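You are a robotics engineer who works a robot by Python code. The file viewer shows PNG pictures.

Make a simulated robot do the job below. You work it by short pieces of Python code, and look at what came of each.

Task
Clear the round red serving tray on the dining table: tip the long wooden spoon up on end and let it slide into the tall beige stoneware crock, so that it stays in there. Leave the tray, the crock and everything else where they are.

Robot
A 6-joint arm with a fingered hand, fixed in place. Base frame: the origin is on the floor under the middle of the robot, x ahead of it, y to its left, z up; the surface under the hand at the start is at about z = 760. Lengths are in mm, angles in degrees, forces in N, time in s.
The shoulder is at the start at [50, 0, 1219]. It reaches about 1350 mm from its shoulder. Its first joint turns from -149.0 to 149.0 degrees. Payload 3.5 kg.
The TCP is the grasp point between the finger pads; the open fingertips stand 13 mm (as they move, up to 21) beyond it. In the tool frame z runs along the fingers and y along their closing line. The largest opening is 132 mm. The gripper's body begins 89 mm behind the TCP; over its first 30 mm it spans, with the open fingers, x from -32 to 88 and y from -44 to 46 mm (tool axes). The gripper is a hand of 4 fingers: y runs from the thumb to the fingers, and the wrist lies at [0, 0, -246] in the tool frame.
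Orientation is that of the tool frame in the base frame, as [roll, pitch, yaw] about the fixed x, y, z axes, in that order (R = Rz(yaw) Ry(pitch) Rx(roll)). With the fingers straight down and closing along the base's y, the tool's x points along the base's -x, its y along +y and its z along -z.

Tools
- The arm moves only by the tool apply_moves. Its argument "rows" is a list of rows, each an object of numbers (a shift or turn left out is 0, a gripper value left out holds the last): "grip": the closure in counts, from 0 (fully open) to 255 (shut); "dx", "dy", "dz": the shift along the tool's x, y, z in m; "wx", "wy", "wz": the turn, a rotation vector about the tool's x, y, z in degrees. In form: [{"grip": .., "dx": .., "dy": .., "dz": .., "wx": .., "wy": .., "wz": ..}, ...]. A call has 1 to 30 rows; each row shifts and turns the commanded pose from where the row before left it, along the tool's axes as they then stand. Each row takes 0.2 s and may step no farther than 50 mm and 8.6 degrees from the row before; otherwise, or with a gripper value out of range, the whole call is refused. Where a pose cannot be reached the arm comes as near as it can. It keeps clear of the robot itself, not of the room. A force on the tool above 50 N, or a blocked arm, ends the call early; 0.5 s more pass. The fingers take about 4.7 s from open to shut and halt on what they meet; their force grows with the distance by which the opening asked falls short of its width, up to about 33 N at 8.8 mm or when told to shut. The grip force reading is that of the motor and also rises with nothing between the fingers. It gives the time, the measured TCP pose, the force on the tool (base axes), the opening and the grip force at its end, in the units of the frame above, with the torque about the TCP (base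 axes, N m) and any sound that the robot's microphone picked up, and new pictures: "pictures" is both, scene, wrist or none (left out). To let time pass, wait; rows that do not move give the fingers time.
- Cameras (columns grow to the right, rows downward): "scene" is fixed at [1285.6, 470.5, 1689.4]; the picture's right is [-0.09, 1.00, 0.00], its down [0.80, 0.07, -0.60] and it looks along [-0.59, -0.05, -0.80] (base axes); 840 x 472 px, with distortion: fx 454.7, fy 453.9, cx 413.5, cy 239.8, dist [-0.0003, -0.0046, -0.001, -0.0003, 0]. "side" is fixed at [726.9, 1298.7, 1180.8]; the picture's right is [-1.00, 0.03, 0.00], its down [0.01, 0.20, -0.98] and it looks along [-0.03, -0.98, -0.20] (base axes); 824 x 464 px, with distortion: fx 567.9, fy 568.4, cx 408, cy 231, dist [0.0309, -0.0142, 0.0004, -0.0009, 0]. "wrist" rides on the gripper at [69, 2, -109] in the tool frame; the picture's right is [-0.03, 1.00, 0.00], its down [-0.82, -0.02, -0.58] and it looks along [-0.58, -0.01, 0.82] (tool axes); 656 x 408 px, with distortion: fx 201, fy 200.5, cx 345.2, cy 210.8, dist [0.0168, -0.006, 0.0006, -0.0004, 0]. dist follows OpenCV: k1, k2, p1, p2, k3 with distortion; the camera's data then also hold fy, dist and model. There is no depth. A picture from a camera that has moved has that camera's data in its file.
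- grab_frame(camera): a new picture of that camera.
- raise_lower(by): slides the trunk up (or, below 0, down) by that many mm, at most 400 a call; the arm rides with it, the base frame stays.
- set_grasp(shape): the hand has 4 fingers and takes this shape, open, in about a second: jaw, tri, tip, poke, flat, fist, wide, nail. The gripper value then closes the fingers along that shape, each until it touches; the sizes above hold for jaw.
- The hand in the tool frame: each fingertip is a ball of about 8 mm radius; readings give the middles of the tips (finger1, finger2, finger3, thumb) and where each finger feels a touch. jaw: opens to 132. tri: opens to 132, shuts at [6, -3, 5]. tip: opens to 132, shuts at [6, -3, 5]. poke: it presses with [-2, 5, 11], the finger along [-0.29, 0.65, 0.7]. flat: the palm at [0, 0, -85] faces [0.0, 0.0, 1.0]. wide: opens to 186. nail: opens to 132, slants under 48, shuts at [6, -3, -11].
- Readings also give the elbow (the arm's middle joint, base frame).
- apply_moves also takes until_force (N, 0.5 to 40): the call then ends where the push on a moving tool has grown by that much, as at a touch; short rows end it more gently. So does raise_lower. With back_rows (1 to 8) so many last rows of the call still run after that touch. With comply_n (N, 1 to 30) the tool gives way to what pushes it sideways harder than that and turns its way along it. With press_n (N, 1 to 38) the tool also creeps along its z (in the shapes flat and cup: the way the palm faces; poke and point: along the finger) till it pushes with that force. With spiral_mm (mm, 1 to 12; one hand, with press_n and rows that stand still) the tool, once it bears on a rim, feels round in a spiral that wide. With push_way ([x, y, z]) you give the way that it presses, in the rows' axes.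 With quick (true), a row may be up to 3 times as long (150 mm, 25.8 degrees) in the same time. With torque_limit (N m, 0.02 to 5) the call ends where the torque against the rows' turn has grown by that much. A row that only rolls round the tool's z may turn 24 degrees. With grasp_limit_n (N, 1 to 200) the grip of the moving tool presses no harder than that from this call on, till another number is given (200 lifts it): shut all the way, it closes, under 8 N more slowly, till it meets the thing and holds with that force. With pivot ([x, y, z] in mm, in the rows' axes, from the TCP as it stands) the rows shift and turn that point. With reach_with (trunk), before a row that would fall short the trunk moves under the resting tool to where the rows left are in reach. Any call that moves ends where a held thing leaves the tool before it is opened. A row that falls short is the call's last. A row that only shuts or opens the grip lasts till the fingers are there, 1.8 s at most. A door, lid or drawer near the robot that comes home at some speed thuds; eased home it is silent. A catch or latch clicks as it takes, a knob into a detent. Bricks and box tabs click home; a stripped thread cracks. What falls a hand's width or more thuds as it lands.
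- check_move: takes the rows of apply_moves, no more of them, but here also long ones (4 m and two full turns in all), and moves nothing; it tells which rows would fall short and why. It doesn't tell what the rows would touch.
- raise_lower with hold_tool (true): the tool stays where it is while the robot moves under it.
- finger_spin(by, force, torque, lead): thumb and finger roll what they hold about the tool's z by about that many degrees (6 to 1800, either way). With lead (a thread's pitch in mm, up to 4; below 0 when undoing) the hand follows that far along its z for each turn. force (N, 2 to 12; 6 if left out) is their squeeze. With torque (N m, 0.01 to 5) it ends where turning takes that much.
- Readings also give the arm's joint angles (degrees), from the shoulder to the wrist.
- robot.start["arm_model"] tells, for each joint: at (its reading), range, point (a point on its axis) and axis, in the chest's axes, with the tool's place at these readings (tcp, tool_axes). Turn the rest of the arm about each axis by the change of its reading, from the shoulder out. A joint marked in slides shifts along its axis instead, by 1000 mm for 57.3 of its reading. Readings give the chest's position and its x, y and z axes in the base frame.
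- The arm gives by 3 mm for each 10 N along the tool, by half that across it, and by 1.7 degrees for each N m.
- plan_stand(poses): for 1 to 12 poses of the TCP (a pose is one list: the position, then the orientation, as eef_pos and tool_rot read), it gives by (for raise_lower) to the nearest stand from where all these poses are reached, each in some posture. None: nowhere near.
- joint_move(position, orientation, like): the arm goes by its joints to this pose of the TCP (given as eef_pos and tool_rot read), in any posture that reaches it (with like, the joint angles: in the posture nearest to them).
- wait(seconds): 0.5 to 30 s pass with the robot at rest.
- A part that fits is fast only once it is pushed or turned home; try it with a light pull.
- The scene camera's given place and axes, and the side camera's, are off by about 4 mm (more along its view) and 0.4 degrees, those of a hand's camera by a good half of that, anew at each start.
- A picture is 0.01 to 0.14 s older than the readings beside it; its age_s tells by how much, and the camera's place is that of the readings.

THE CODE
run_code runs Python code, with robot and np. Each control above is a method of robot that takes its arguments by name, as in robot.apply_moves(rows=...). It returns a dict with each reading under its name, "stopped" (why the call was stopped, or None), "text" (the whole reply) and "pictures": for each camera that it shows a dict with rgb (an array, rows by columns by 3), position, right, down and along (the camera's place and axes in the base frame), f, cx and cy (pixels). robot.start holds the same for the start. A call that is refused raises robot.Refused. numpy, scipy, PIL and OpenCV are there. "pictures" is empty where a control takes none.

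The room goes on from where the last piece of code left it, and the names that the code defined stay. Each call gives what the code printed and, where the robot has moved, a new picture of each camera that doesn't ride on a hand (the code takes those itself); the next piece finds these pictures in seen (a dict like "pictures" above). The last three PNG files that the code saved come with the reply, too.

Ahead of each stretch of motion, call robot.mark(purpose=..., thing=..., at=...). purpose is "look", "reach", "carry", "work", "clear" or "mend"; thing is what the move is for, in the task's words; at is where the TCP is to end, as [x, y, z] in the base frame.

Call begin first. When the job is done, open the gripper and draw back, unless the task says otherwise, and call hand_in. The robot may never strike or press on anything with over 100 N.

Request:
begin()

```text
The code runs in /workdir/runs/start0.
time_s: 0.0
eef_pos: [960.8, 103.3, 972.3]
tool_rot: [-179.9, 0.0, -179.9]
force: [-0.7, -0.6, -0.2]
torque: [-0.04, 0.0, 0.0]
opening: 132.0
grasp_force: 0.0
shape: jaw
fingertips: [[18.4, 74.3, 4.7], [-17.8, 74.5, 4.9], [-17.2, -74.4, 5.1], [18.0, -73.6, 5.2]]
joint angles: [-6.4, 0.0, 11.7, 13.3, 0.0, -90.0, -83.6]
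elbow: [860.7, 91.8, 1217.4]
trunk travel left (down, up): [-884.0, 86.0]
chest position: [-0.6, 0.5, 1218.0]
chest axes: [[1.0, 0.0, 0.0], [0.0, 1.0, 0.0], [0.0, 0.0, 1.0]]
at 0 s; pictures: scene, side
```

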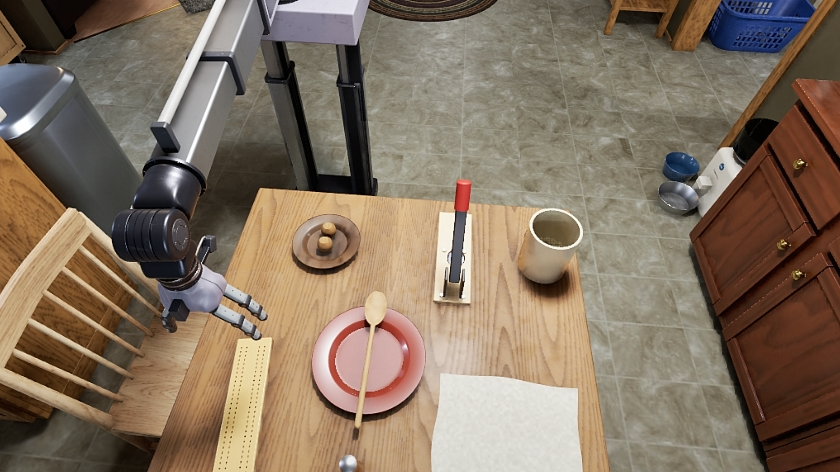

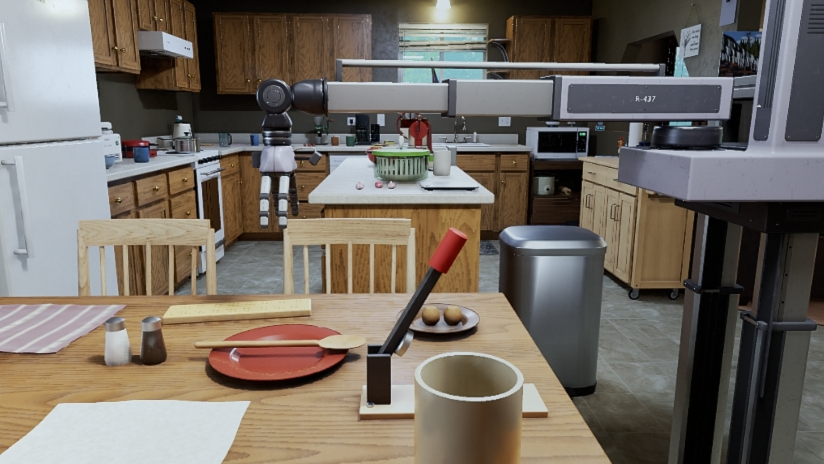

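```python
import json, cv2
from PIL import Image
s=robot.start
for k,v in s.items():
    if k!='pictures': print(k, v)
for c,p in s['pictures'].items():
    print(c, {k:(v if k!='rgb' else v.shape) for k,v in p.items()})
w=robot.grab_frame(camera='wrist')
print(w.keys())
pw=w['pictures']['wrist']
print({k:(v if k!='rgb' else v.shape) for k,v in pw.items()})
Image.fromarray(pw['rgb']).resize((1312,816),Image.LANCZOS).save('w0.png')
def crop(p,box,sc,name):
    im=Image.fromarray(p['rgb']).crop(box)
    im=im.resize((im.width*sc,im.height*sc),Image.BICUBIC); im.save(name)
crop(s['pictures']['scene'],(290,270,450,472),6,'a.png')
crop(s['pictures']['side'],(180,300,400,400),6,'b.png')
```

```text
stopped None
text time_s: 0.0
eef_pos: [960.8, 103.3, 972.3]
tool_rot: [-179.9, 0.0, -179.9]
force: [-0.7, -0.6, -0.2]
torque: [-0.04, 0.0, 0.0]
opening: 132.0
grasp_force: 0.0
shape: jaw
fingertips: [[18.4, 74.3, 4.7], [-17.8, 74.5, 4.9], [-17.2, -74.4, 5.1], [18.0, -73.6, 5.2]]
joint angles: [-6.4, 0.0, 11.7, 13.3, 0.0, -90.0, -83.6]
elbow: [860.7, 91.8, 1217.4]
trunk travel left (down, up): [-884.0, 86.0]
chest position: [-0.6, 0.5, 1218.0]
chest axes: [[1.0, 0.0, 0.0], [0.0, 1.0, 0.0], [0.0, 0.0, 1.0]]
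time_s 0.0
eef_pos [960.8, 103.3, 972.3]
tool_rot [-179.9, 0.0, -179.9]
force [-0.7, -0.6, -0.2]
torque [-0.04, 0.0, 0.0]
opening 132.0
grasp_force 0.0
shape jaw
fingertips [[18.4, 74.3, 4.7], [-17.8, 74.5, 4.9], [-17.2, -74.4, 5.1], [18.0, -73.6, 5.2]]
joint angles [-6.4, 0.0, 11.7, 13.3, 0.0, -90.0, -83.6]
elbow [860.7, 91.8, 1217.4]
trunk travel left (down, up) [-884.0, 86.0]
chest position [-0.6, 0.5, 1218.0]
chest axes [[1.0, 0.0, 0.0], [0.0, 1.0, 0.0], [0.0, 0.0, 1.0]]
arm_model {'at': [-6.43, 0.0, 11.67, 13.27, 0.0, -90.0, -83.57], 'range': [[-147.0, 147.0], [0.0, 0.0], [0.0, 18.0], [0.0, 18.0], [-164.0, 164.0], [-115.0, 115.0], [-172.0, 172.0]], 'point': [[50.0, 0.0, -110.0], [50.0, 0.0, 0.0], [610.1, 63.2, 0.0], [860.1, 91.4, 0.0], [860.1, 91.4, 0.0], [959.5, 102.6, 0.0], [959.5, 102.6, -65.0]], 'axis': [[0.0, 0.0, -1.0], [0.0, 0.0, 0.0], [0.9937, 0.1121, 0.0], [0.9937, 0.1121, 0.0], [0.9937, 0.1121, 0.0], [0.1121, -0.9937, 0.0], [0.0, 0.0, -1.0]], 'slides': [False, False, True, True, False, False, False], 'tcp': [959.5, 102.6, -246.3], 'tool_axes': [[-1.0, 0.0, 0.0], [0.0, 1.0, 0.0], [0.0, 0.0, -1.0]]}
scene {'position': array([1285.6,  470.5, 1689.4]), 'right': array([-0.0874,  0.9962,  0.    ]), 'down': array([ 0.7996,  0.0701, -0.5964]), 'along': array([-0.5942, -0.0521, -0.8027]), 'f': 454.7, 'cx': 413.5, 'cy': 239.8, 'fy': 453.9, 'dist': array([-0.0003, -0.0046, -0.001 , -0.0003,  0.    ]), 'model': 'radial', 'age_s': 0.028, 'rgb': (472, 840, 3)}
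wrist {'position': array([ 889.2,  104.2, 1081.9]), 'right': array([2.450e-02, 9.997e-01, 9.000e-04]), 'down': array([ 0.8159, -0.0205,  0.5778]), 'along': array([ 0.5777, -0.0134, -0.8161]), 'f': 201.0, 'cx': 345.2, 'cy': 210.8, 'fy': 200.5, 'dist': array([ 0.0168, -0.006 ,  0.0006, -0.0004,  0.    ]), 'model': 'radial', 'age_s': 0.034, 'rgb': (408, 656, 3)}
side {'position': array([ 726.9, 1298.7, 1180.8]), 'right': array([-0.9995,  0.0308,  0.    ]), 'down': array([ 0.0061,  0.1986, -0.9801]), 'along': array([-0.0302, -0.9796, -0.1987]), 'f': 567.9, 'cx': 408.0, 'cy': 231.0, 'fy': 568.4, 'dist': array([ 0.0309, -0.0142,  0.0004, -0.0009,  0.    ]), 'model': 'radial', 'age_s': 0.047, 'rgb': (464, 824, 3)}
dict_keys(['stopped', 'text', 'taken', 'pictures'])
{'position': array([ 889.2,  104.2, 1081.9]), 'right': array([2.450e-02, 9.997e-01, 9.000e-04]), 'down': array([ 0.8159, -0.0205,  0.5778]), 'along': array([ 0.5777, -0.0134, -0.8161]), 'f': 201.0, 'cx': 345.2, 'cy': 210.8, 'fy': 200.5, 'dist': array([ 0.0168, -0.006 ,  0.0006, -0.0004,  0.    ]), 'model': 'radial', 'age_s': 0.034, 'rgb': (408, 656, 3)}
at 0 s; pictures: w0.png, a.png, b.png
```

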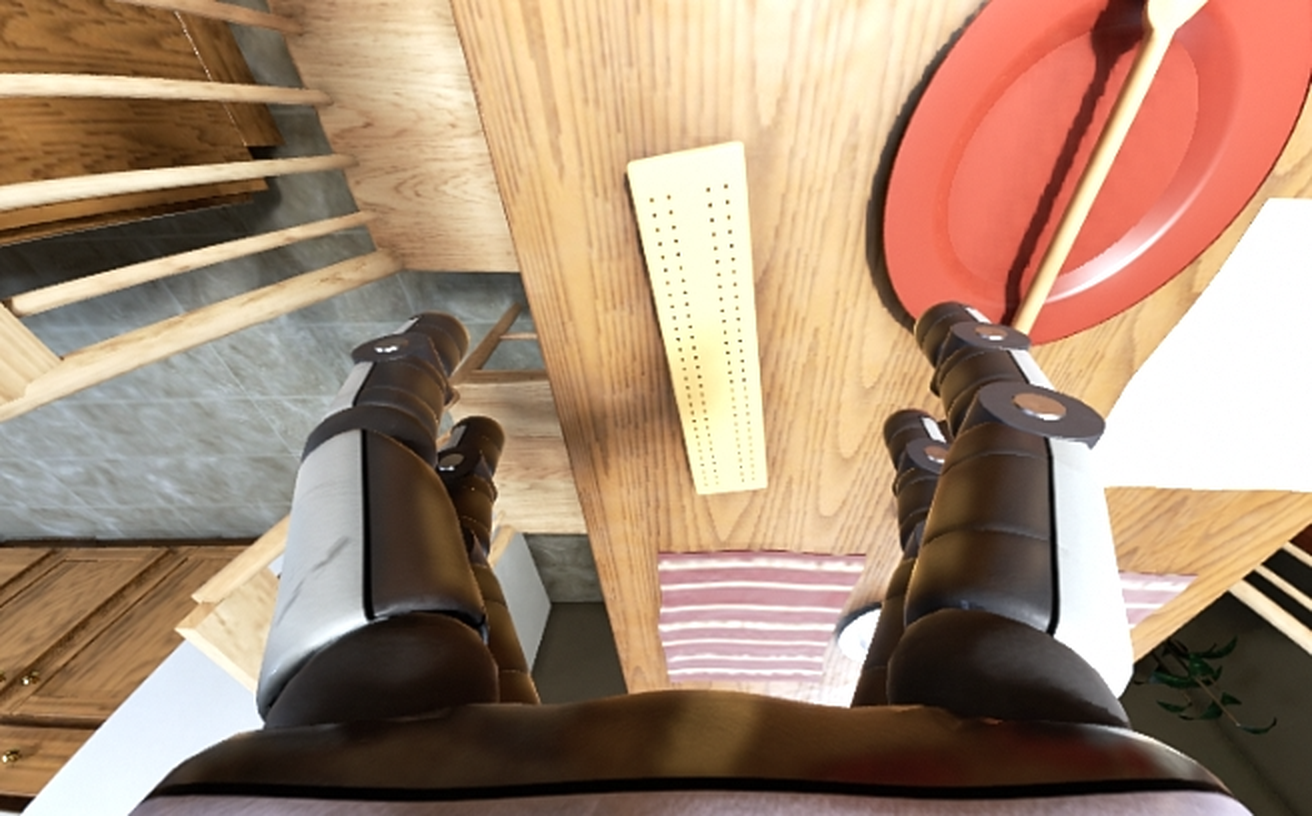

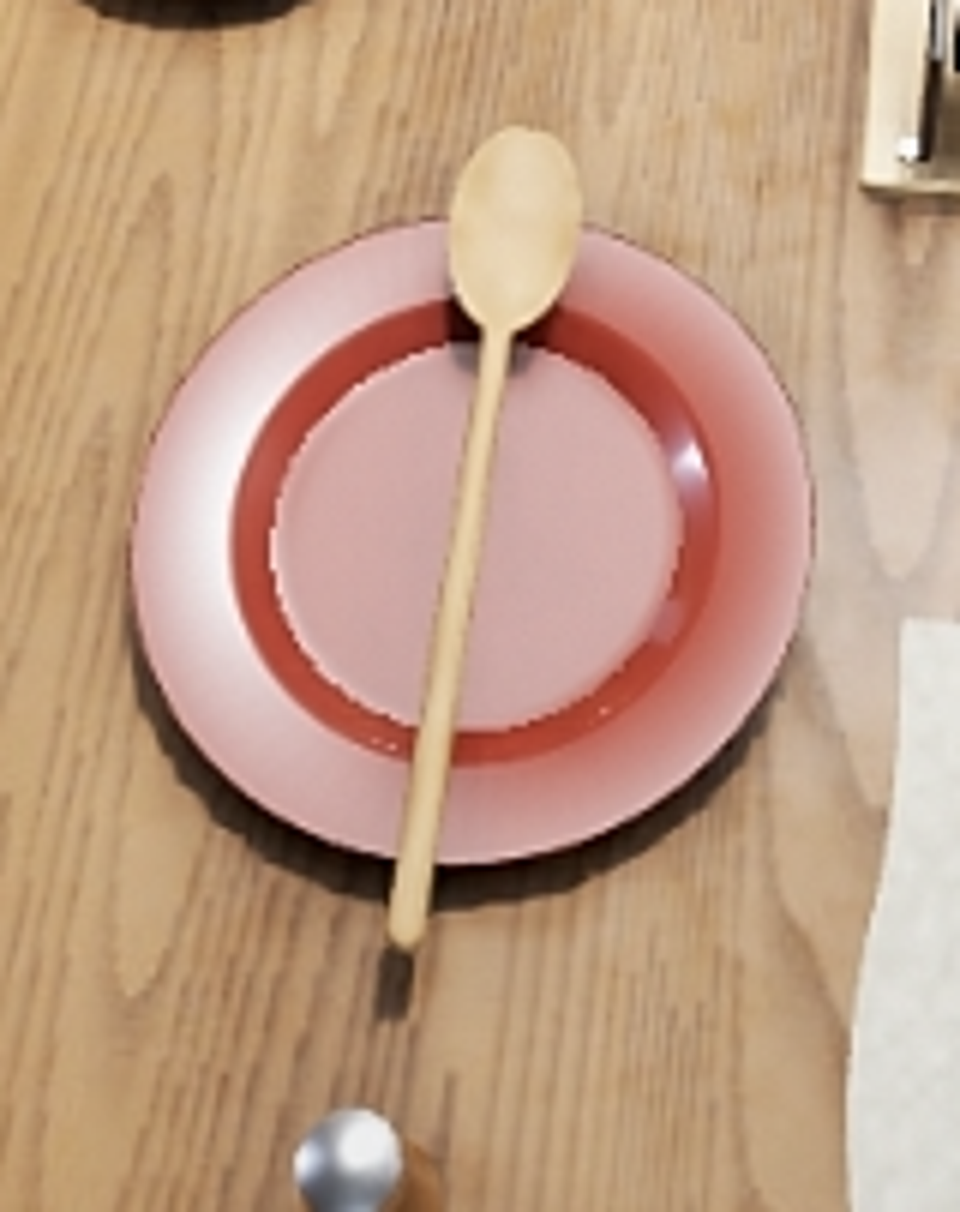

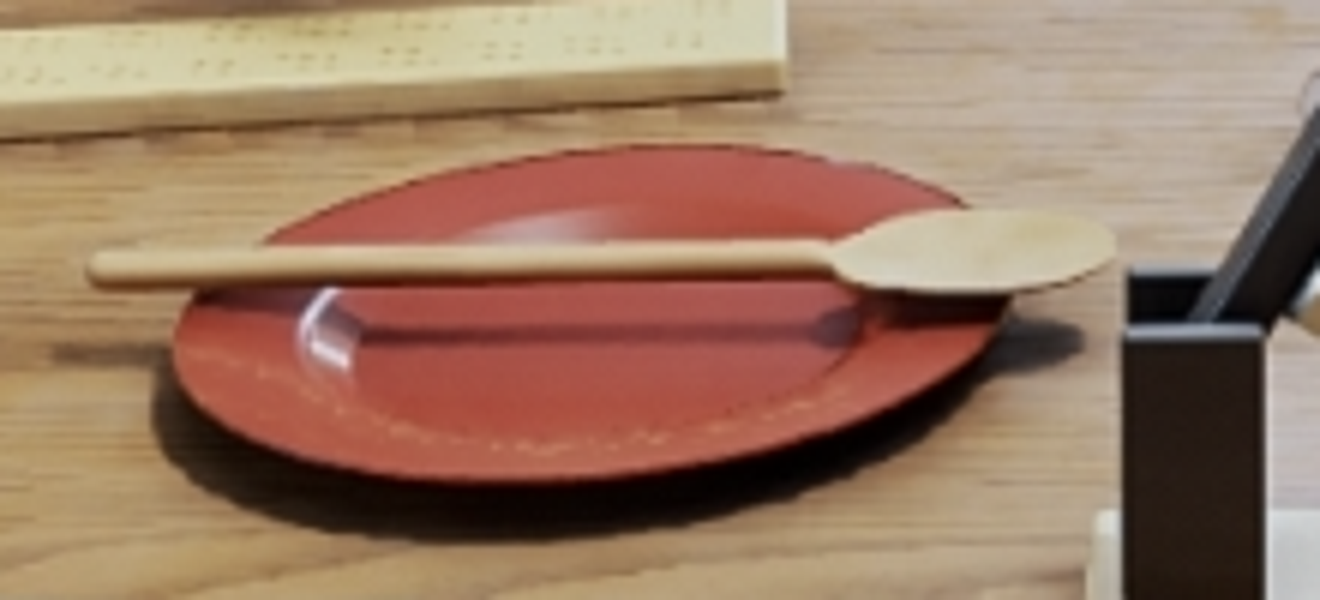

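```python
from scipy.spatial.transform import Rotation as Rot
from scipy.optimize import least_squares
np.set_printoptions(precision=2,suppress=True)
def K(p): return np.array([[p['f'],0,p['cx']],[0,p['fy'],p['cy']],[0,0,1.]])
def Rc(p): return np.array([p['right'],p['down'],p['along']])
def ray(p,u,v):
    x=cv2.undistortPoints(np.array([[[u,v]]],float),K(p),np.array(p['dist']))[0,0]
    d=Rc(p).T@np.array([x[0],x[1],1]); return np.array(p['position'],float),d/np.linalg.norm(d)
def proj(p,X):
    X=np.atleast_2d(X).astype(float)
    Xc=(X-p['position'])@Rc(p).T
    return cv2.projectPoints(Xc,np.zeros(3),np.zeros(3),K(p),np.array(p['dist']))[0][:,0]
def onz(p,u,v,z):
    o,d=ray(p,u,v); return o+d*(z-o[2])/d[2]
def tri(*rs):
    A=np.zeros((3,3));b=np.zeros(3)
    for o,d in rs:
        M=np.eye(3)-np.outer(d,d);A+=M;b+=M@o
    X=np.linalg.solve(A,b)
    return X,[float(np.linalg.norm(np.cross(X-o,d))) for o,d in rs]
sc0=s['pictures']['scene']; sd0=s['pictures']['side']
def A_(x,y): return (290+(x+.5)/6-.5,270+(y+.5)/6-.5)
def B_(x,y): return (180+(x+.5)/6-.5,300+(y+.5)/6-.5)
print('handle end',tri(ray(sc0,*A_(404,946)),ray(sd0,*B_(88,270))))
print('neck',tri(ray(sc0,*A_(498,333)),ray(sd0,*B_(832,258)),ray(pw,1162/2,32/2)))
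print('bowl tip',tri(ray(sc0,*A_(527,126)),ray(sd0,*B_(1117,245))))
crop(sc0,(490,190,610,300),8,'a.png')
crop(sd0,(390,330,560,464),7,'b.png')
crop(sc0,(420,160,600,320),6,'c.png')
```

```text
handle end (array([1070.38,  344.99,  787.54]), [2.0521473914176283, 2.0521473914177726])
neck (array([854.54, 347.92, 790.68]), [4.573696617426251, 2.870711801171935, 5.520568668987462])
bowl tip (array([771.7 , 343.24, 789.61]), [1.1170712730804206, 1.1170712730804426])
at 0 s; pictures: a.png, b.png, c.png
```

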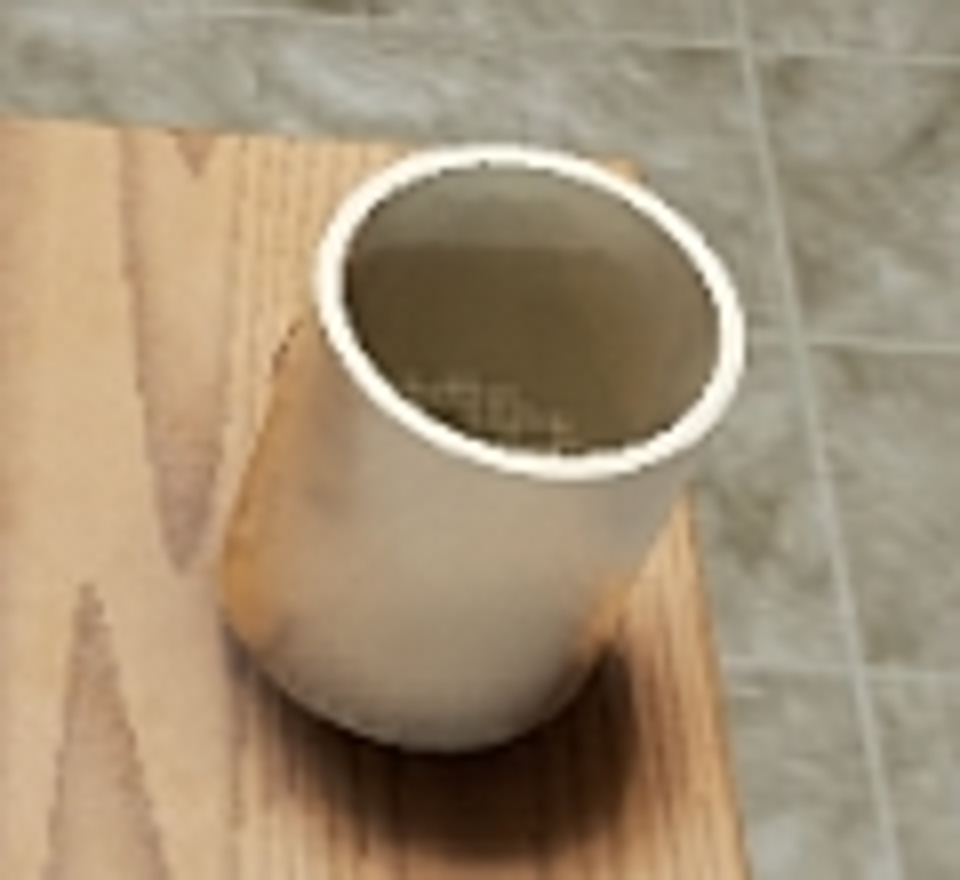

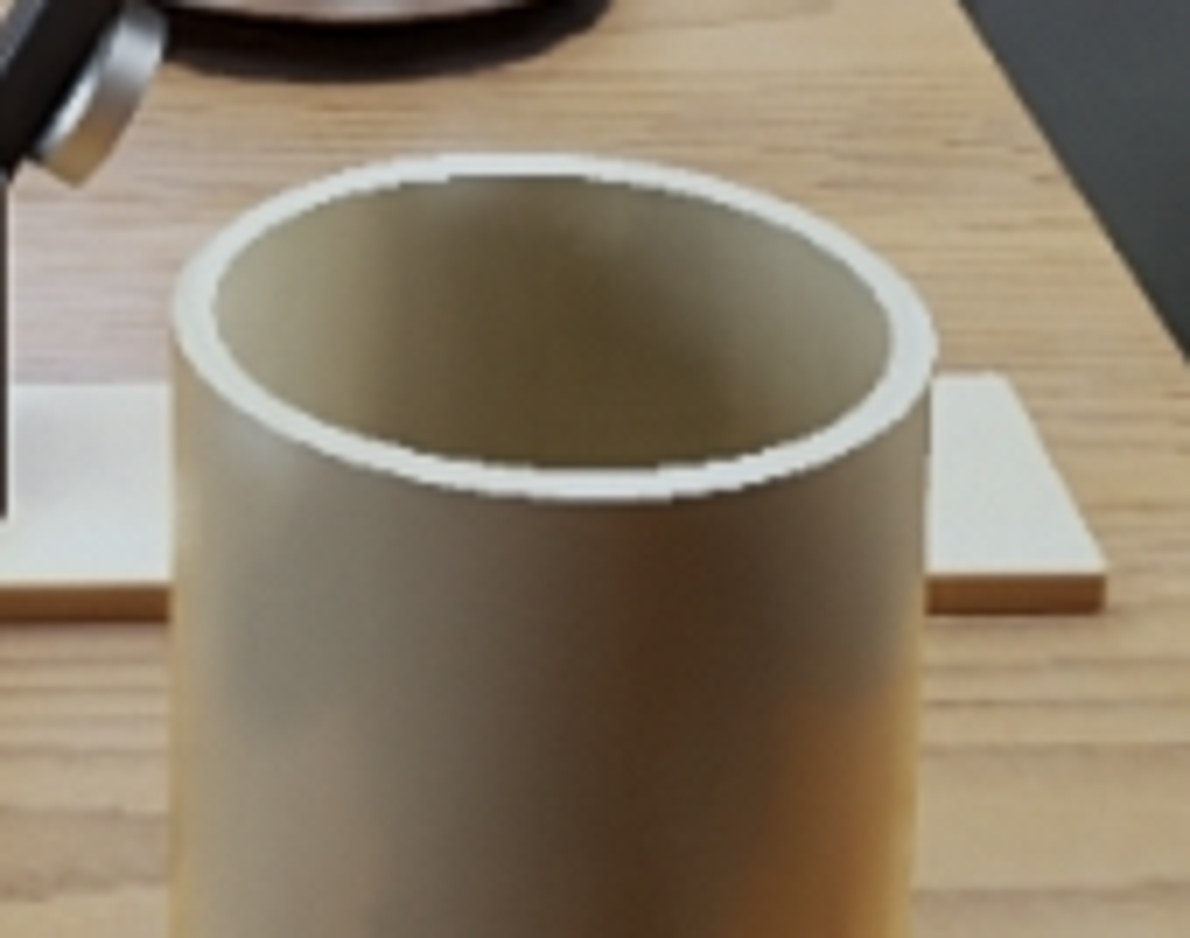

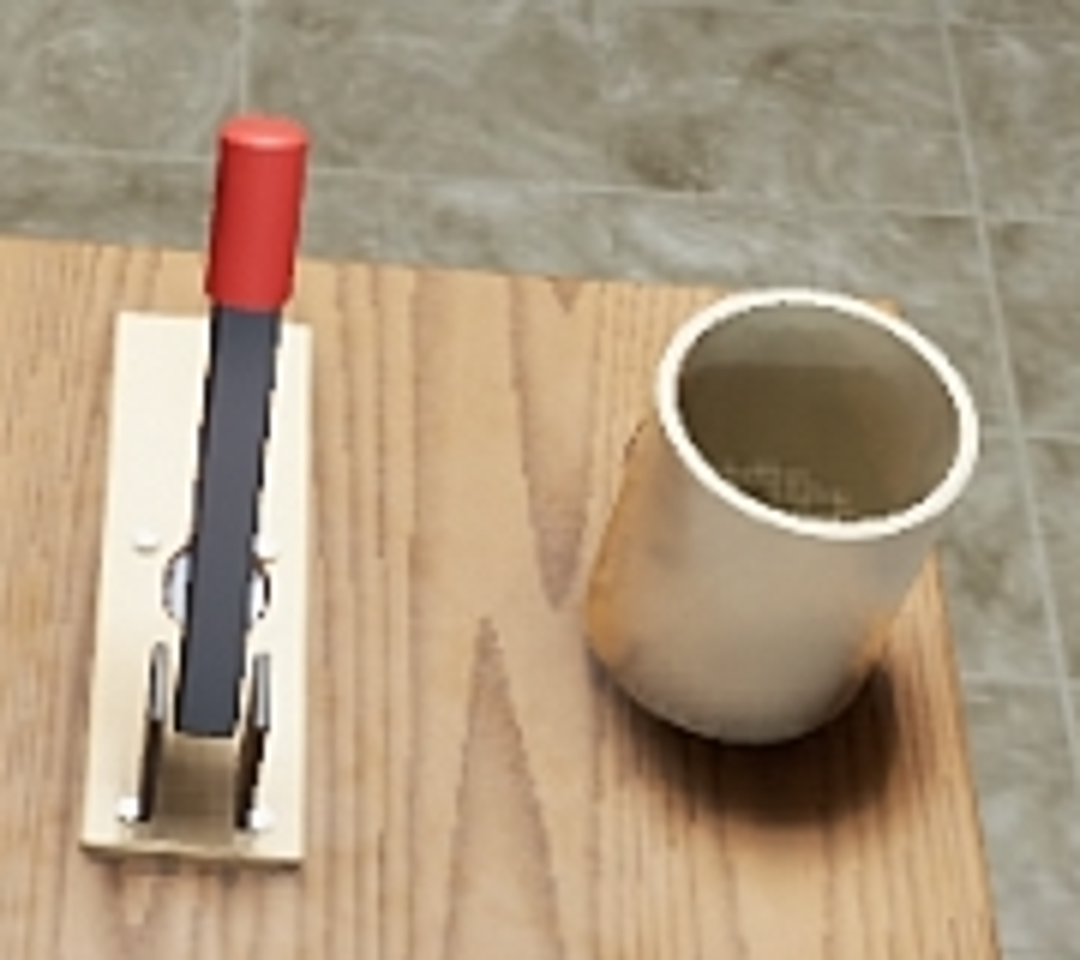

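```python
def un(box,sc): return lambda x,y:(box[0]+(x+.5)/sc-.5,box[1]+(y+.5)/sc-.5)
a=un((490,190),8); b=un((390,330),7); c=un((420,160),6)
def fitcircle(obs,x0):
    def res(q):
        r=[]
        for p,pts in obs:
            for u,v in pts:
                X=onz(p,u,v,q[2]); r.append(np.hypot(X[0]-q[0],X[1]-q[1])-q[3])
        return r
    r=least_squares(res,x0); return r.x,np.array(r.fun)
outer_sc=[a(*q) for q in [(315,280),(495,143),(745,335),(570,479),(400,168),(660,205),(400,420),(690,440)]]
outer_sd=[b(*q) for q in [(172,310),(520,152),(937,345),(600,502),(300,190),(800,205),(300,440),(830,455)]]
print(fitcircle([(sc0,outer_sc),(sd0,outer_sd)],[650,750,930,60]))
inner_sc=[a(*q) for q in [(342,280),(495,164),(720,335),(570,454)]]
inner_sd=[b(*q) for q in [(213,310),(520,177),(892,340),(600,468)]]
print(fitcircle([(sc0,inner_sc),(sd0,inner_sd)],[650,750,930,60]))
print('lever top',tri(ray(sc0,*c(264,132)),ray(sd0,458,232)))
print('base corner',tri(ray(sc0,*c(302,855)),ray(sd0,359,413)))
print('base corner2',tri(ray(sc0,*c(313,325)),ray(sd0,*b(1107,573))))
print('table corner',tri(ray(sc0,260,188),ray(sd0,502,293)))
tr_sc=[A_(*q) for q in [(131,550),(815,520),(470,866),(420,217),(240,300),(720,300),(240,780),(720,760)]]
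tr_sd=[B_(*q) for q in [(172,345),(680,143),(520,486),(1010,305),(400,185),(850,420)]]
tr_w=[(x/2,y/2) for x,y in [(884,230),(985,5),(1040,345),(1230,210),(1310,70),(920,115)]]
print('tray',fitcircle([(sc0,tr_sc),(sd0,tr_sd),(pw,tr_w)],[920,350,780,120]))
print('crock foot',[onz(sc0,*a(*q),760) for q in [(440,752),(225,620),(600,665)]])
print('pepper',tri(ray(sc0,348,462),ray(sd0,152,319)))
for z in (784,787,790):
    print(z,[onz(pw,x/2,y/2,z) for x,y in [(1162,32),(1098,170),(1025,320)]],[onz(sc0,*A_(*q),z) for q in [(498,333),(455,610),(408,920)]])
print(np.linalg.norm(onz(sc0,*A_(393,900),788)-onz(sc0,*A_(431,906),788)),np.linalg.norm(onz(sc0,*A_(472,400),788)-onz(sc0,*A_(502,404),788)),np.linalg.norm(onz(sc0,*A_(449,220),788)-onz(sc0,*A_(581,235),788)))
```

```text
(array([644.99, 726.62, 906.28,  58.21]), array([-0.63, -0.64, -0.02,  1.17, -2.9 , -2.58, -0.56, -0.13, -0.67,
        2.18,  1.56,  1.78, -0.85,  2.34, -0.65,  0.59]))
(array([644.96, 727.2 , 906.36,  50.9 ]), array([-0.08, -1.19,  0.05,  0.38,  0.34, -0.4 ,  2.  , -1.09]))
lever top (array([ 632.72,  515.36, 1019.4 ]), [0.887033584157288, 0.8870335841574284])
base corner (array([771.9 , 555.5 , 768.33]), [1.8181125030888137, 1.8181125030886094])
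base corner2 (array([503.58, 556.43, 766.06]), [0.3755974733443172, 0.3755974733440094])
table corner (array([453.57, -32.76, 755.  ]), [1.5067332797222872, 1.5067332797221642])
tray (array([920.4 , 348.48, 779.2 , 119.84]), array([ 3.67, -5.16,  0.41,  0.96,  6.1 , -4.44,  0.2 , -1.01,  1.81,
        0.82,  5.7 , -1.46,  0.13,  0.52, -4.83,  0.75, -0.58, -2.67,
        5.43, -6.33]))
crock foot [array([699.83, 731.9 , 760.  ]), array([658.13, 670.51, 760.  ]), array([664.68, 782.64, 760.  ])]
pepper (array([1139.16,  345.4 ,  835.53]), [1.406707156061552, 1.4067071560619384])
784 [array([849.38, 358.76, 784.  ]), array([913.26, 358.66, 784.  ]), array([1010.91,  357.62,  784.  ])] [array([854.08, 343.24, 784.  ]), array([957.83, 343.21, 784.  ]), array([1059.67,  343.54,  784.  ])]
787 [array([849.78, 356.2 , 787.  ]), array([913.02, 356.1 , 787.  ]), array([1009.68,  355.07,  787.  ])] [array([855.51, 343.66, 787.  ]), array([958.91, 343.63, 787.  ]), array([1060.42,  343.96,  787.  ])]
790 [array([850.18, 353.63, 790.  ]), array([912.78, 353.54, 790.  ]), array([1008.45,  352.52,  790.  ])] [array([856.94, 344.08, 790.  ]), array([960.  , 344.05, 790.  ]), array([1061.17,  344.38,  790.  ])]
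12.354469681492834 10.8564762827715 49.62542781278189
at 0 s; pictures: none, as the robot has not moved
```

```python
def RT(rpy): return Rot.from_euler('xyz',rpy,degrees=True)
def row(p0,R0,p1,R1,grip=None):
    d=R0.inv().apply(np.array(p1,float)-p0)/1000; w=(R0.inv()*R1).as_rotvec(degrees=True)
    r=dict(dx=float(d[0]),dy=float(d[1]),dz=float(d[2]),wx=float(w[0]),wy=float(w[1]),wz=float(w[2]))
    if grip is not None: r['grip']=grip
    return r
p0=np.array(s['eef_pos']);R0=RT(s['tool_rot'])
Rdown=Rot.from_matrix(np.diag([-1.,1,-1]))
def Rtool(yaw,up): return Rot.from_euler('z',yaw,degrees=True)*Rot.from_euler('y',-up,degrees=True)*Rdown
print(Rtool(50.7,90).as_matrix())
way=[(p0,R0),([968,348,900],Rdown),([968,348,850],Rdown),([968,348,790],Rdown),([968,348,900],Rdown),([900,450,1150],Rtool(25,50)),([645,727,1200],Rtool(50.7,90)),([645,727,980],Rtool(50.7,75))]
rows=[row(np.array(way[i][0],float),way[i][1],*way[i+1]) for i in range(len(way)-1)]
print(robot.check_move(rows=rows)['text'])
for dz in (0.01,0.03,0.05,0.08,0.15,-0.03,-0.06):
    print(dz,robot.check_move(rows=[dict(dz=dz)])['text'])
print(robot.plan_stand(poses=[[968,348,790,180,0,180]])['text'])
```

```text
[[-0.   -0.77  0.63]
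 [-0.    0.63  0.77]
 [-1.    0.   -0.  ]]
would fall short: row 1, 2, 3, 4, 5, 6, 7 (row 1: the arm can't take that pose from this posture; short by 250.0 mm and 0.0 degrees; no clear posture reaches the last pose from here; with reach_with the robot looks for a place from which the rows are in reach)
fingertips at the last pose, as now bent (base frame): [[588.0, 774.0, 963.0], [594.0, 781.0, 998.0], [708.0, 687.0, 997.0], [702.0, 680.0, 963.0]]
0.01 would fall short: row 1 (row 1: the arm can't take that pose from this posture; short by 10.0 mm and 0.0 degrees; no clear posture reaches the last pose from here; with reach_with the robot looks for a place from which the rows are in reach)
fingertips at the last pose, as now bent (base frame): [[941.0, 177.0, 958.0], [977.0, 177.0, 958.0], [978.0, 29.0, 958.0], [942.0, 29.0, 958.0]]
0.03 would fall short: row 1 (row 1: the arm can't take that pose from this posture; short by 29.0 mm and 0.0 degrees; no clear posture reaches the last pose from here; with reach_with the robot looks for a place from which the rows are in reach)
fingertips at the last pose, as now bent (base frame): [[941.0, 177.0, 938.0], [977.0, 177.0, 938.0], [978.0, 29.0, 938.0], [942.0, 29.0, 938.0]]
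0.05 would fall short: row 1 (row 1: the arm can't take that pose from this posture; short by 49.0 mm and 0.0 degrees; the last pose is in reach with the trunk moved by -50.0 mm; with reach_with the robot looks for a place from which the rows are in reach)
fingertips at the last pose, as now bent (base frame): [[941.0, 177.0, 918.0], [977.0, 177.0, 918.0], [978.0, 29.0, 918.0], [942.0, 29.0, 918.0]]
0.08 would fall short: row 1 (row 1: the arm can't take that pose from this posture; short by 79.0 mm and 0.0 degrees; no clear posture reaches the last pose from here; with reach_with the robot looks for a place from which the rows are in reach)
fingertips at the last pose, as now bent (base frame): [[941.0, 177.0, 888.0], [977.0, 177.0, 888.0], [978.0, 29.0, 888.0], [942.0, 29.0, 888.0]]
0.15 would fall short: row 1 (row 1: the arm can't take that pose from this posture; short by 149.0 mm and 0.0 degrees; the last pose is in reach with the trunk moved by -150.0 mm; with reach_with the robot looks for a place from which the rows are in reach)
fingertips at the last pose, as now bent (base frame): [[942.0, 177.0, 818.0], [978.0, 177.0, 818.0], [978.0, 29.0, 818.0], [942.0, 29.0, 818.0]]
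-0.03 would fall short: row 1 (row 1: the arm can't take that pose from this posture; short by 31.0 mm and 0.0 degrees; no clear posture reaches the last pose from here; with reach_with the robot looks for a place from which the rows are in reach)
fingertips at the last pose, as now bent (base frame): [[941.0, 177.0, 998.0], [977.0, 177.0, 998.0], [978.0, 29.0, 998.0], [942.0, 29.0, 998.0]]
-0.06 would fall short: row 1 (row 1: the arm can't take that pose from this posture; short by 61.0 mm and 0.0 degrees; no clear posture reaches the last pose from here; with reach_with the robot looks for a place from which the rows are in reach)
fingertips at the last pose, as now bent (base frame): [[941.0, 177.0, 1028.0], [977.0, 177.0, 1028.0], [978.0, 29.0, 1028.0], [942.0, 29.0, 1028.0]]
by: None
at 0 s; pictures: scene, side
```

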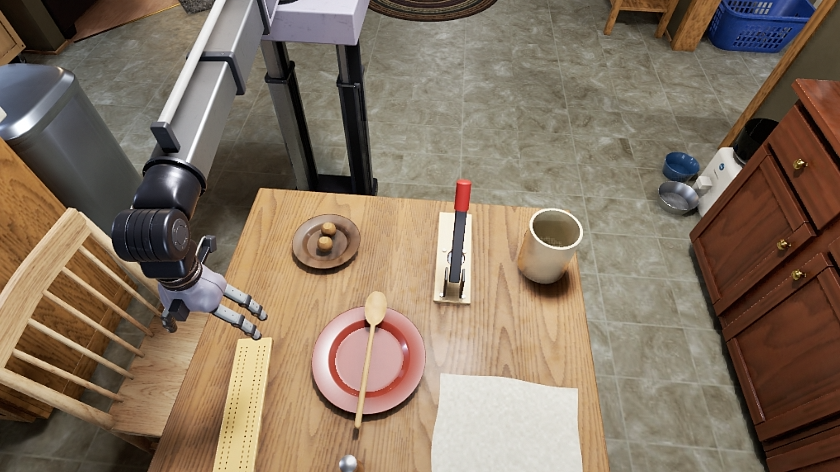

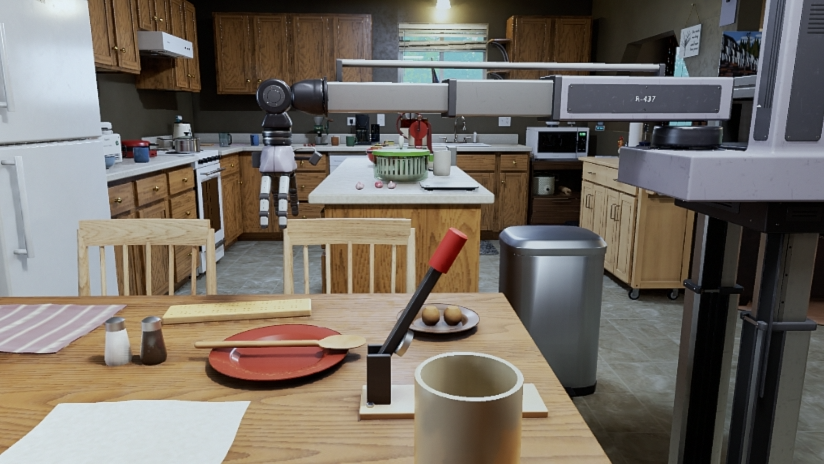

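```python
def smooth(t): t=np.clip(t,0,1); return t*t*(3-2*t)
def rows_from(poses,grips=None):
    return [row(np.array(poses[i][0],float),poses[i][1],poses[i+1][0],poses[i+1][1],None if grips is None else grips[i]) for i in range(len(poses)-1)]
tgt=np.array([968,348.5,p0[2]])
n=12
poses=[(p0+(tgt-p0)*smooth(i/n),R0) for i in range(n+1)]
rows=rows_from(poses,[165]*n)
print(robot.check_move(rows=rows)['text'])
robot.mark(purpose='reach',thing='long wooden spoon',at=[968,348.5,792])
r=robot.apply_moves(rows=rows,pictures='wrist'); print(r['text'])
cmd=(tgt.copy(),R0)
```

```text
every row is in reach
fingertips at the last pose, as now bent (base frame): [[949.0, 422.0, 968.0], [985.0, 422.0, 968.0], [985.0, 274.0, 968.0], [949.0, 274.0, 968.0]]
time_s: 2.8
eef_pos: [968.7, 348.6, 972.0]
tool_rot: [-179.9, 0.0, -179.9]
force: [0.9, -0.2, -0.3]
torque: [0.01, 0.02, 0.01]
opening: 46.4
grasp_force: 0.1
shape: jaw
fingertips: [[17.6, 31.5, 4.8], [-17.7, 31.5, 4.9], [-18.3, -31.4, 5.5], [17.6, -30.3, 5.5]]
joint angles: [-20.8, 0.0, 13.7, 15.1, 0.0, -90.0, -69.2]
elbow: [874.7, 312.6, 1217.6]
joints allow a turn about the tool's z of: [240.0, -100.0]
trunk travel left (down, up): [-884.0, 86.0]
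chest position: [-0.7, 0.5, 1218.0]
chest axes: [[1.0, 0.0, 0.0001], [0.0, 1.0, 0.0], [-0.0001, 0.0, 1.0]]
at 3 s; pictures: scene, side
```

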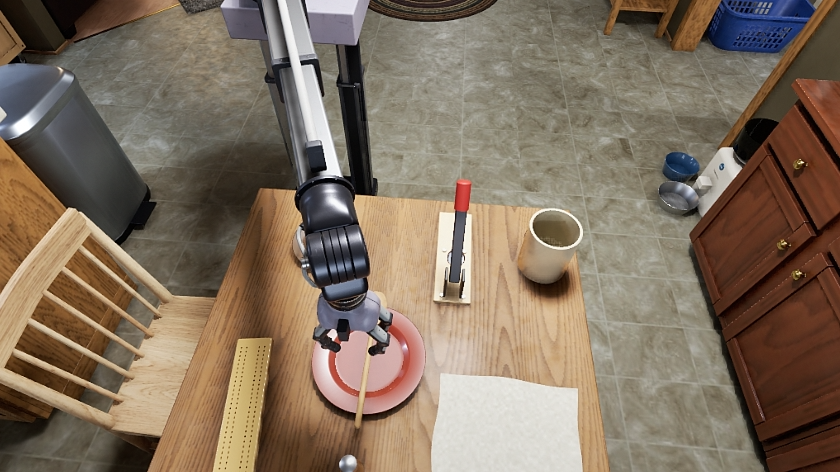

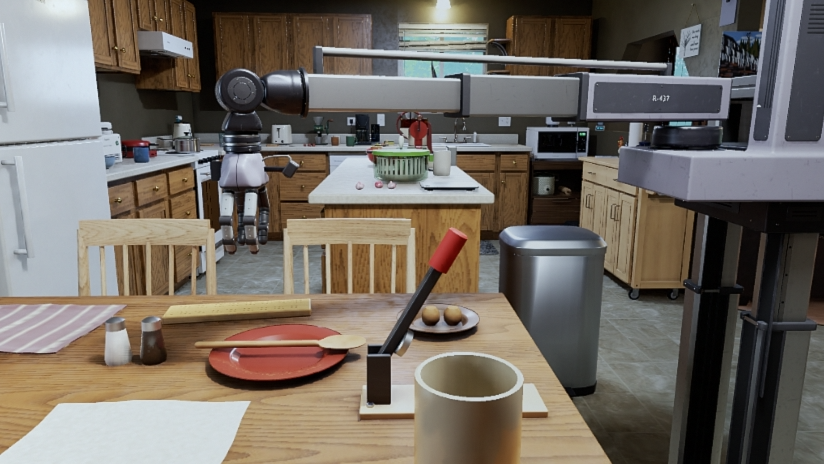

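```python
w1=robot.grab_frame(camera='wrist')['pictures']['wrist']
print({k:v for k,v in w1.items() if k!='rgb'})
crop(w1,(0,0,656,408),2,'a.png')
crop(w1,(250,0,450,280),4,'b.png')
```

```text
{'position': array([ 897.7,  350.4, 1080.9]), 'right': array([ 0.03,  1.  , -0.  ]), 'down': array([ 0.82, -0.02,  0.58]), 'along': array([ 0.58, -0.01, -0.82]), 'f': 201.0, 'cx': 345.2, 'cy': 210.8, 'fy': 200.5, 'dist': array([ 0.02, -0.01,  0.  , -0.  ,  0.  ]), 'model': 'radial', 'age_s': 0.032}
at 3 s; pictures: a.png, b.png
```

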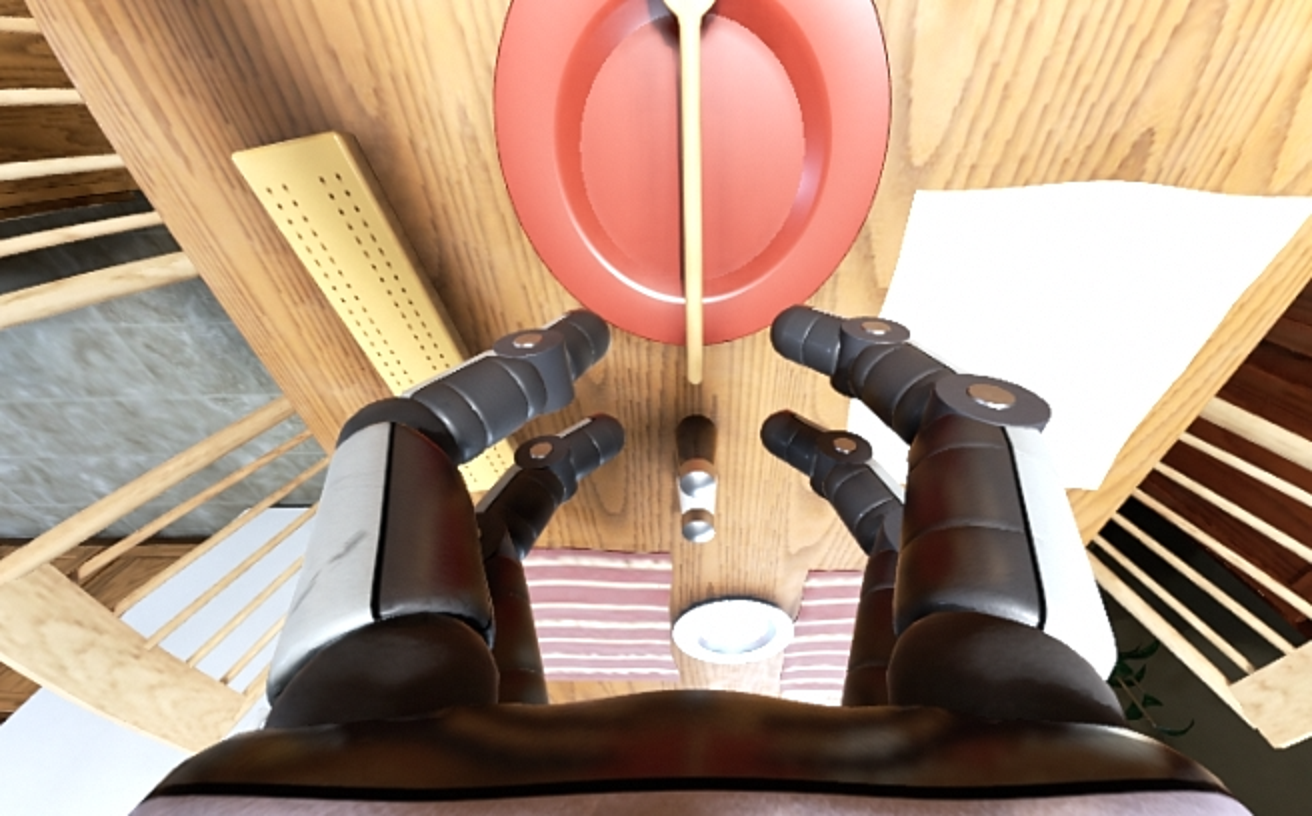

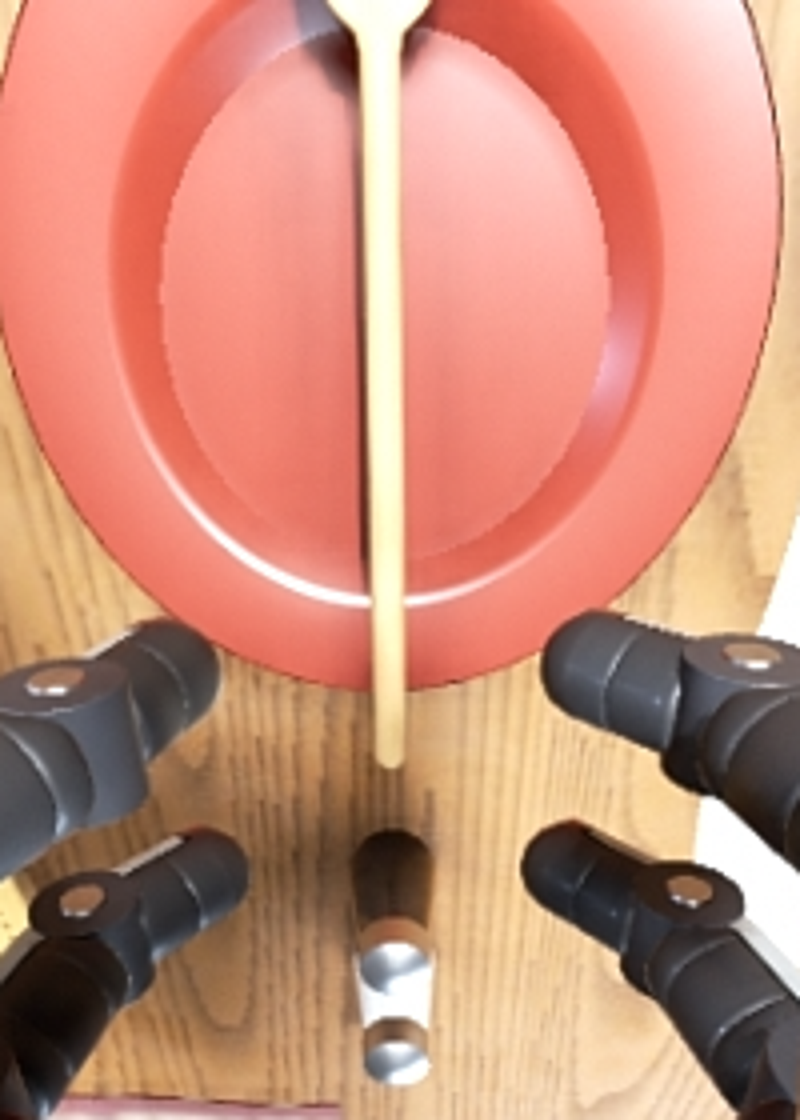

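```python
np.set_printoptions(precision=3,suppress=True)
def centre(p,v,u0,hw=9):
    im=p['rgb'].astype(float)
    g=im[v,int(u0)-hw:int(u0)+hw+1]
    y=g[:,1]-g[:,2]*0.3
    us=np.arange(int(u0)-hw,int(u0)+hw+1)
    k=np.argmax(y); 
    L=min(y[:k]) if k>0 else y[0]; Rr=min(y[k:])
    tl=(L+y[k])/2; tr=(Rr+y[k])/2
    i=k
    while y[i]>tl: i-=1
    ul=us[i]+(tl-y[i])/(y[i+1]-y[i])
    j=k
    while y[j]>tr: j+=1
    ur=us[j]-(tr-y[j])/(y[j-1]-y[j])
    return ul,ur
P1=[];
for v in range(20,165,12):
    ul,ur=centre(w1,v,346); X=onz(w1,(ul+ur)/2,v,792); P1.append(X); print(v,X,np.linalg.norm(onz(w1,ul,v,792)-onz(w1,ur,v,792)))
P1=np.array(P1); ly=np.polyfit(P1[:,0],P1[:,1],1); print(ly)
for v in range(25,160,12):
    u0=581+(v-16)*(512.5-581)/(160-16)
    ul,ur=centre(pw,v,u0,11)
    o,d=ray(pw,(ul+ur)/2,v)
    t=(ly[0]*o[0]+ly[1]-o[1])/(d[1]-ly[0]*d[0]); print(v,o+t*d,ur-ul)
# table and tray levels
print('napkin corner',tri(ray(pw,1268/2-.25,198/2-.25),ray(w1,916/2-.25,190/2-.25)),tri(ray(sc0,440.5,373.5),ray(sd0,250.5,401.5)))
print('board corner',tri(ray(pw,628/2-.25,162/2-.25),ray(w1,231/2-.25,154/2-.25)))
bb=un((250,0),4)
fl1=[bb(*q) for q in [(162,300),(609,290),(200,130),(560,125),(220,470),(555,460)]]
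fl0=[(x/2-.25,y/2-.25) for x,y in [(950,210),(1198,110)]]
print('floor',fitcircle([(w1,fl1),(pw,fl0)],[920,350,770,70]))
rim1=[(x/2-.25,y/2-.25) for x,y in [(494,110),(891,100),(512,5),(874,5),(560,280),(826,280),(660,343)]]
print('rim',fitcircle([(w1,rim1),(pw,tr_w)],[920,350,780,120]))
# check on fingertips
Rn=RT(r['tool_rot']); tips=Rn.apply(r['fingertips'])+r['eef_pos']
print(tips); print((proj(w1,tips)-[250,0]+.5)*4-.5); print(proj(seen['side'],tips)); print(proj(seen['scene'],tips))
def cropmark(p,box,sc,name,pts):
    im=np.array(Image.fromarray(p['rgb']).crop(box).resize(((box[2]-box[0])*sc,(box[3]-box[1])*sc),Image.BICUBIC))
    for u,v in (proj(p,pts)-box[:2]+.5)*sc-.5: cv2.circle(im,(int(round(u)),int(round(v))),4,(0,255,0),-1)
    Image.fromarray(im).save(name)
cropmark(seen['side'],(205,200,285,270),12,'a.png',tips)
cropmark(seen['scene'],(305,300,405,370),10,'b.png',tips)
```

```text
20 [856.795 350.653 792.   ] 10.21403690434041
32 [866.202 350.77  792.   ] 9.504812833210629
44 [876.097 350.606 792.   ] 9.85213821504158
56 [886.533 350.388 792.   ] 9.863926488706845
68 [897.566 350.429 792.   ] 10.104646768131875
80 [909.247 350.432 792.   ] 10.312646248312555
92 [921.633 350.294 792.   ] 10.753490689803531
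104 [934.797 350.142 792.   ] 11.074077562541381
116 [948.819 350.147 792.   ] 11.3022227653228
128 [963.778 350.066 792.   ] 11.317225478739015
140 [979.771 349.911 792.   ] 11.387486117619698
152 [996.913 349.918 792.   ] 11.065332654408268
164 [1015.319  349.791  792.   ] 11.329655969638361
[ -0.006 355.698]
25 [857.906 350.678 794.241] 9.815596504559267
37 [867.77  350.621 793.902] 9.750281865529132
49 [878.133 350.56  794.021] 9.581141027839635
61 [888.991 350.496 794.017] 9.515550636205262
73 [900.413 350.43  794.024] 9.090514157011626
85 [912.465 350.359 793.955] 9.168983739837358
97 [925.235 350.284 793.711] 9.008927640006846
109 [938.735 350.205 793.868] 8.956178360070908
121 [953.108 350.121 793.853] 8.642412935323364
133 [968.488 350.031 793.593] 8.509223388036958
145 [984.964 349.935 793.275] 8.815007597734507
157 [1002.61   349.832  793.056] 8.71511802595262
napkin corner (array([932.267, 502.736, 764.445]), [0.9377684840794439, 0.9377684840795399]) (array([939.716, 497.16 , 757.32 ]), [0.48944731098589145, 0.48944731098601757])
board corner (array([900.595,  64.504, 778.191]), [0.712476125454346, 0.7124761254542492])
floor (array([912.665, 350.528, 768.695,  71.813]), array([-0.331,  0.517,  0.552, -0.512,  0.069, -0.009, -0.138, -0.149]))
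rim (array([915.591, 350.996, 780.522, 118.936]), array([ 1.542,  1.303,  1.237,  1.4  , -1.167, -0.521,  0.588,  0.134,
        0.598,  3.315, -4.983,  0.519, -3.965]))
[[951.045 380.061 967.145]
 [986.345 380.122 967.045]
 [987.055 317.222 966.555]
 [951.153 318.26  966.553]]
[[584.938 696.36 ]
 [561.318 878.112]
 [211.328 886.404]
 [183.659 704.494]]
[[254.385 248.274]
 [232.571 248.51 ]
 [241.98  240.547]
 [262.629 240.53 ]]
[[378.179 330.67 ]
 [375.409 349.979]
 [338.331 347.405]
 [342.769 328.003]]
at 3 s; pictures: a.png, b.png
```

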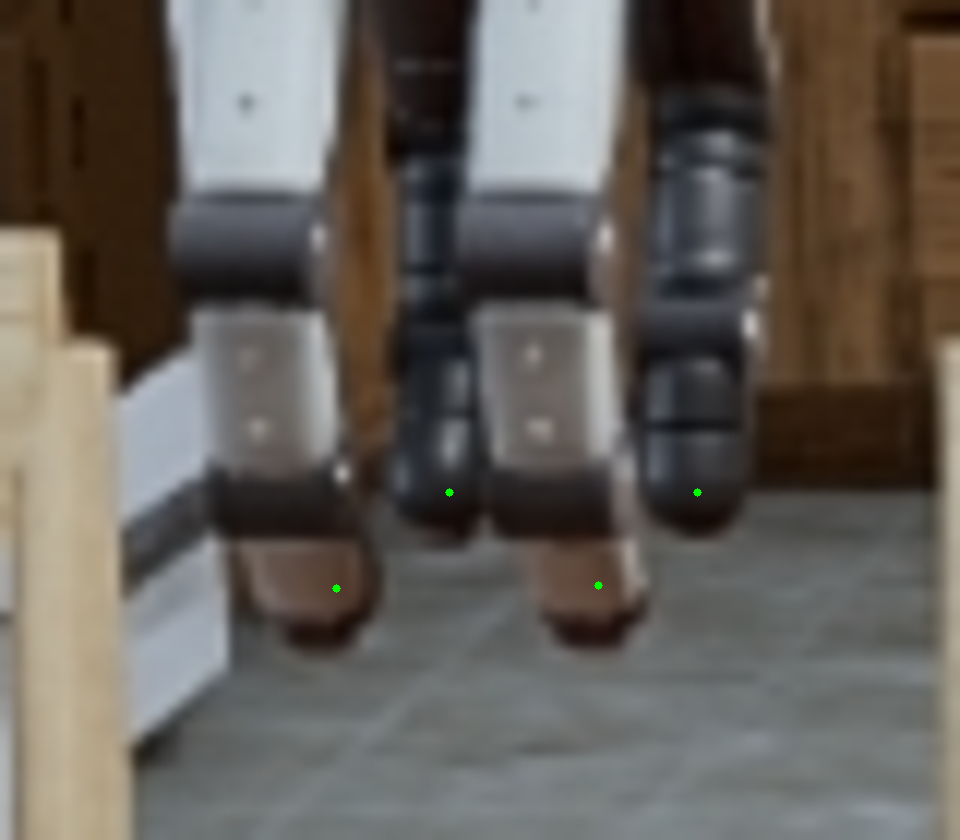

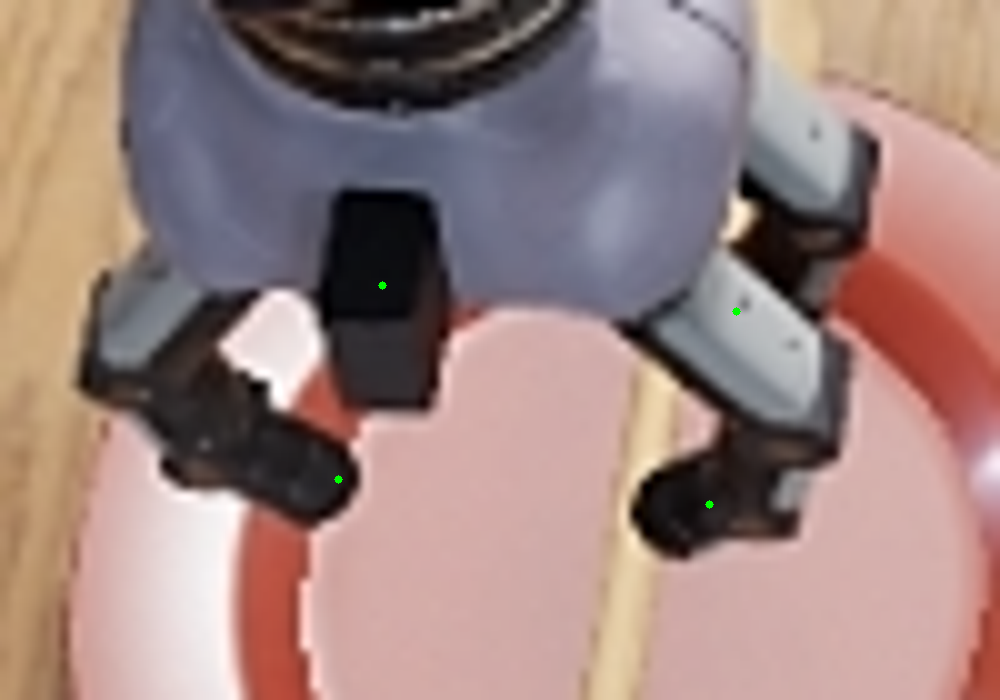

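```python
def ony(p,u,v,y):
    o,d=ray(p,u,v); return o+d*(y-o[1])/d[1]
im=sd0['rgb'].astype(float)
for u in (235,245,250,290,300,310):
    g=im[336:352,u,1]; vs=np.arange(336,352)
    print(u,g.astype(int))
for q in [(300,263),(440,263),(700,260),(800,259),(130,268)]:
    print(ony(sd0,*B_(*q),349.5))
cropmark(sd0,(190,325,330,365),9,'a.png',np.array([[x,349.5,z] for x in (880,920,950,986,1030,1060) for z in (790,)]))
```

```text
235 [ 86  88  88  88 113 188 193 177 145  93  45  50 187 140  89  71]
245 [ 90  92  93  95 121 185 185 179 144  84  34  18  85  79  77  76]
250 [ 93  95  97 104 125 183 183 179 144  83  33  31  86  79  77  76]
290 [ 86  86  86  97 159 193 182 152 108  54  27  86  87  85  84  85]
300 [ 81  81  80  90 157 192 178 143  95  43  26  97  90  87  87  87]
310 [ 77  76  75 101 175 193 174 136  85  34  36  94  90  88  87  87]
[1010.049  349.5    789.601]
[969.759 349.5   788.924]
[894.407 349.5   788.638]
[865.271 349.5   788.497]
[1058.814  349.5    788.899]
at 3 s; pictures: a.png
```

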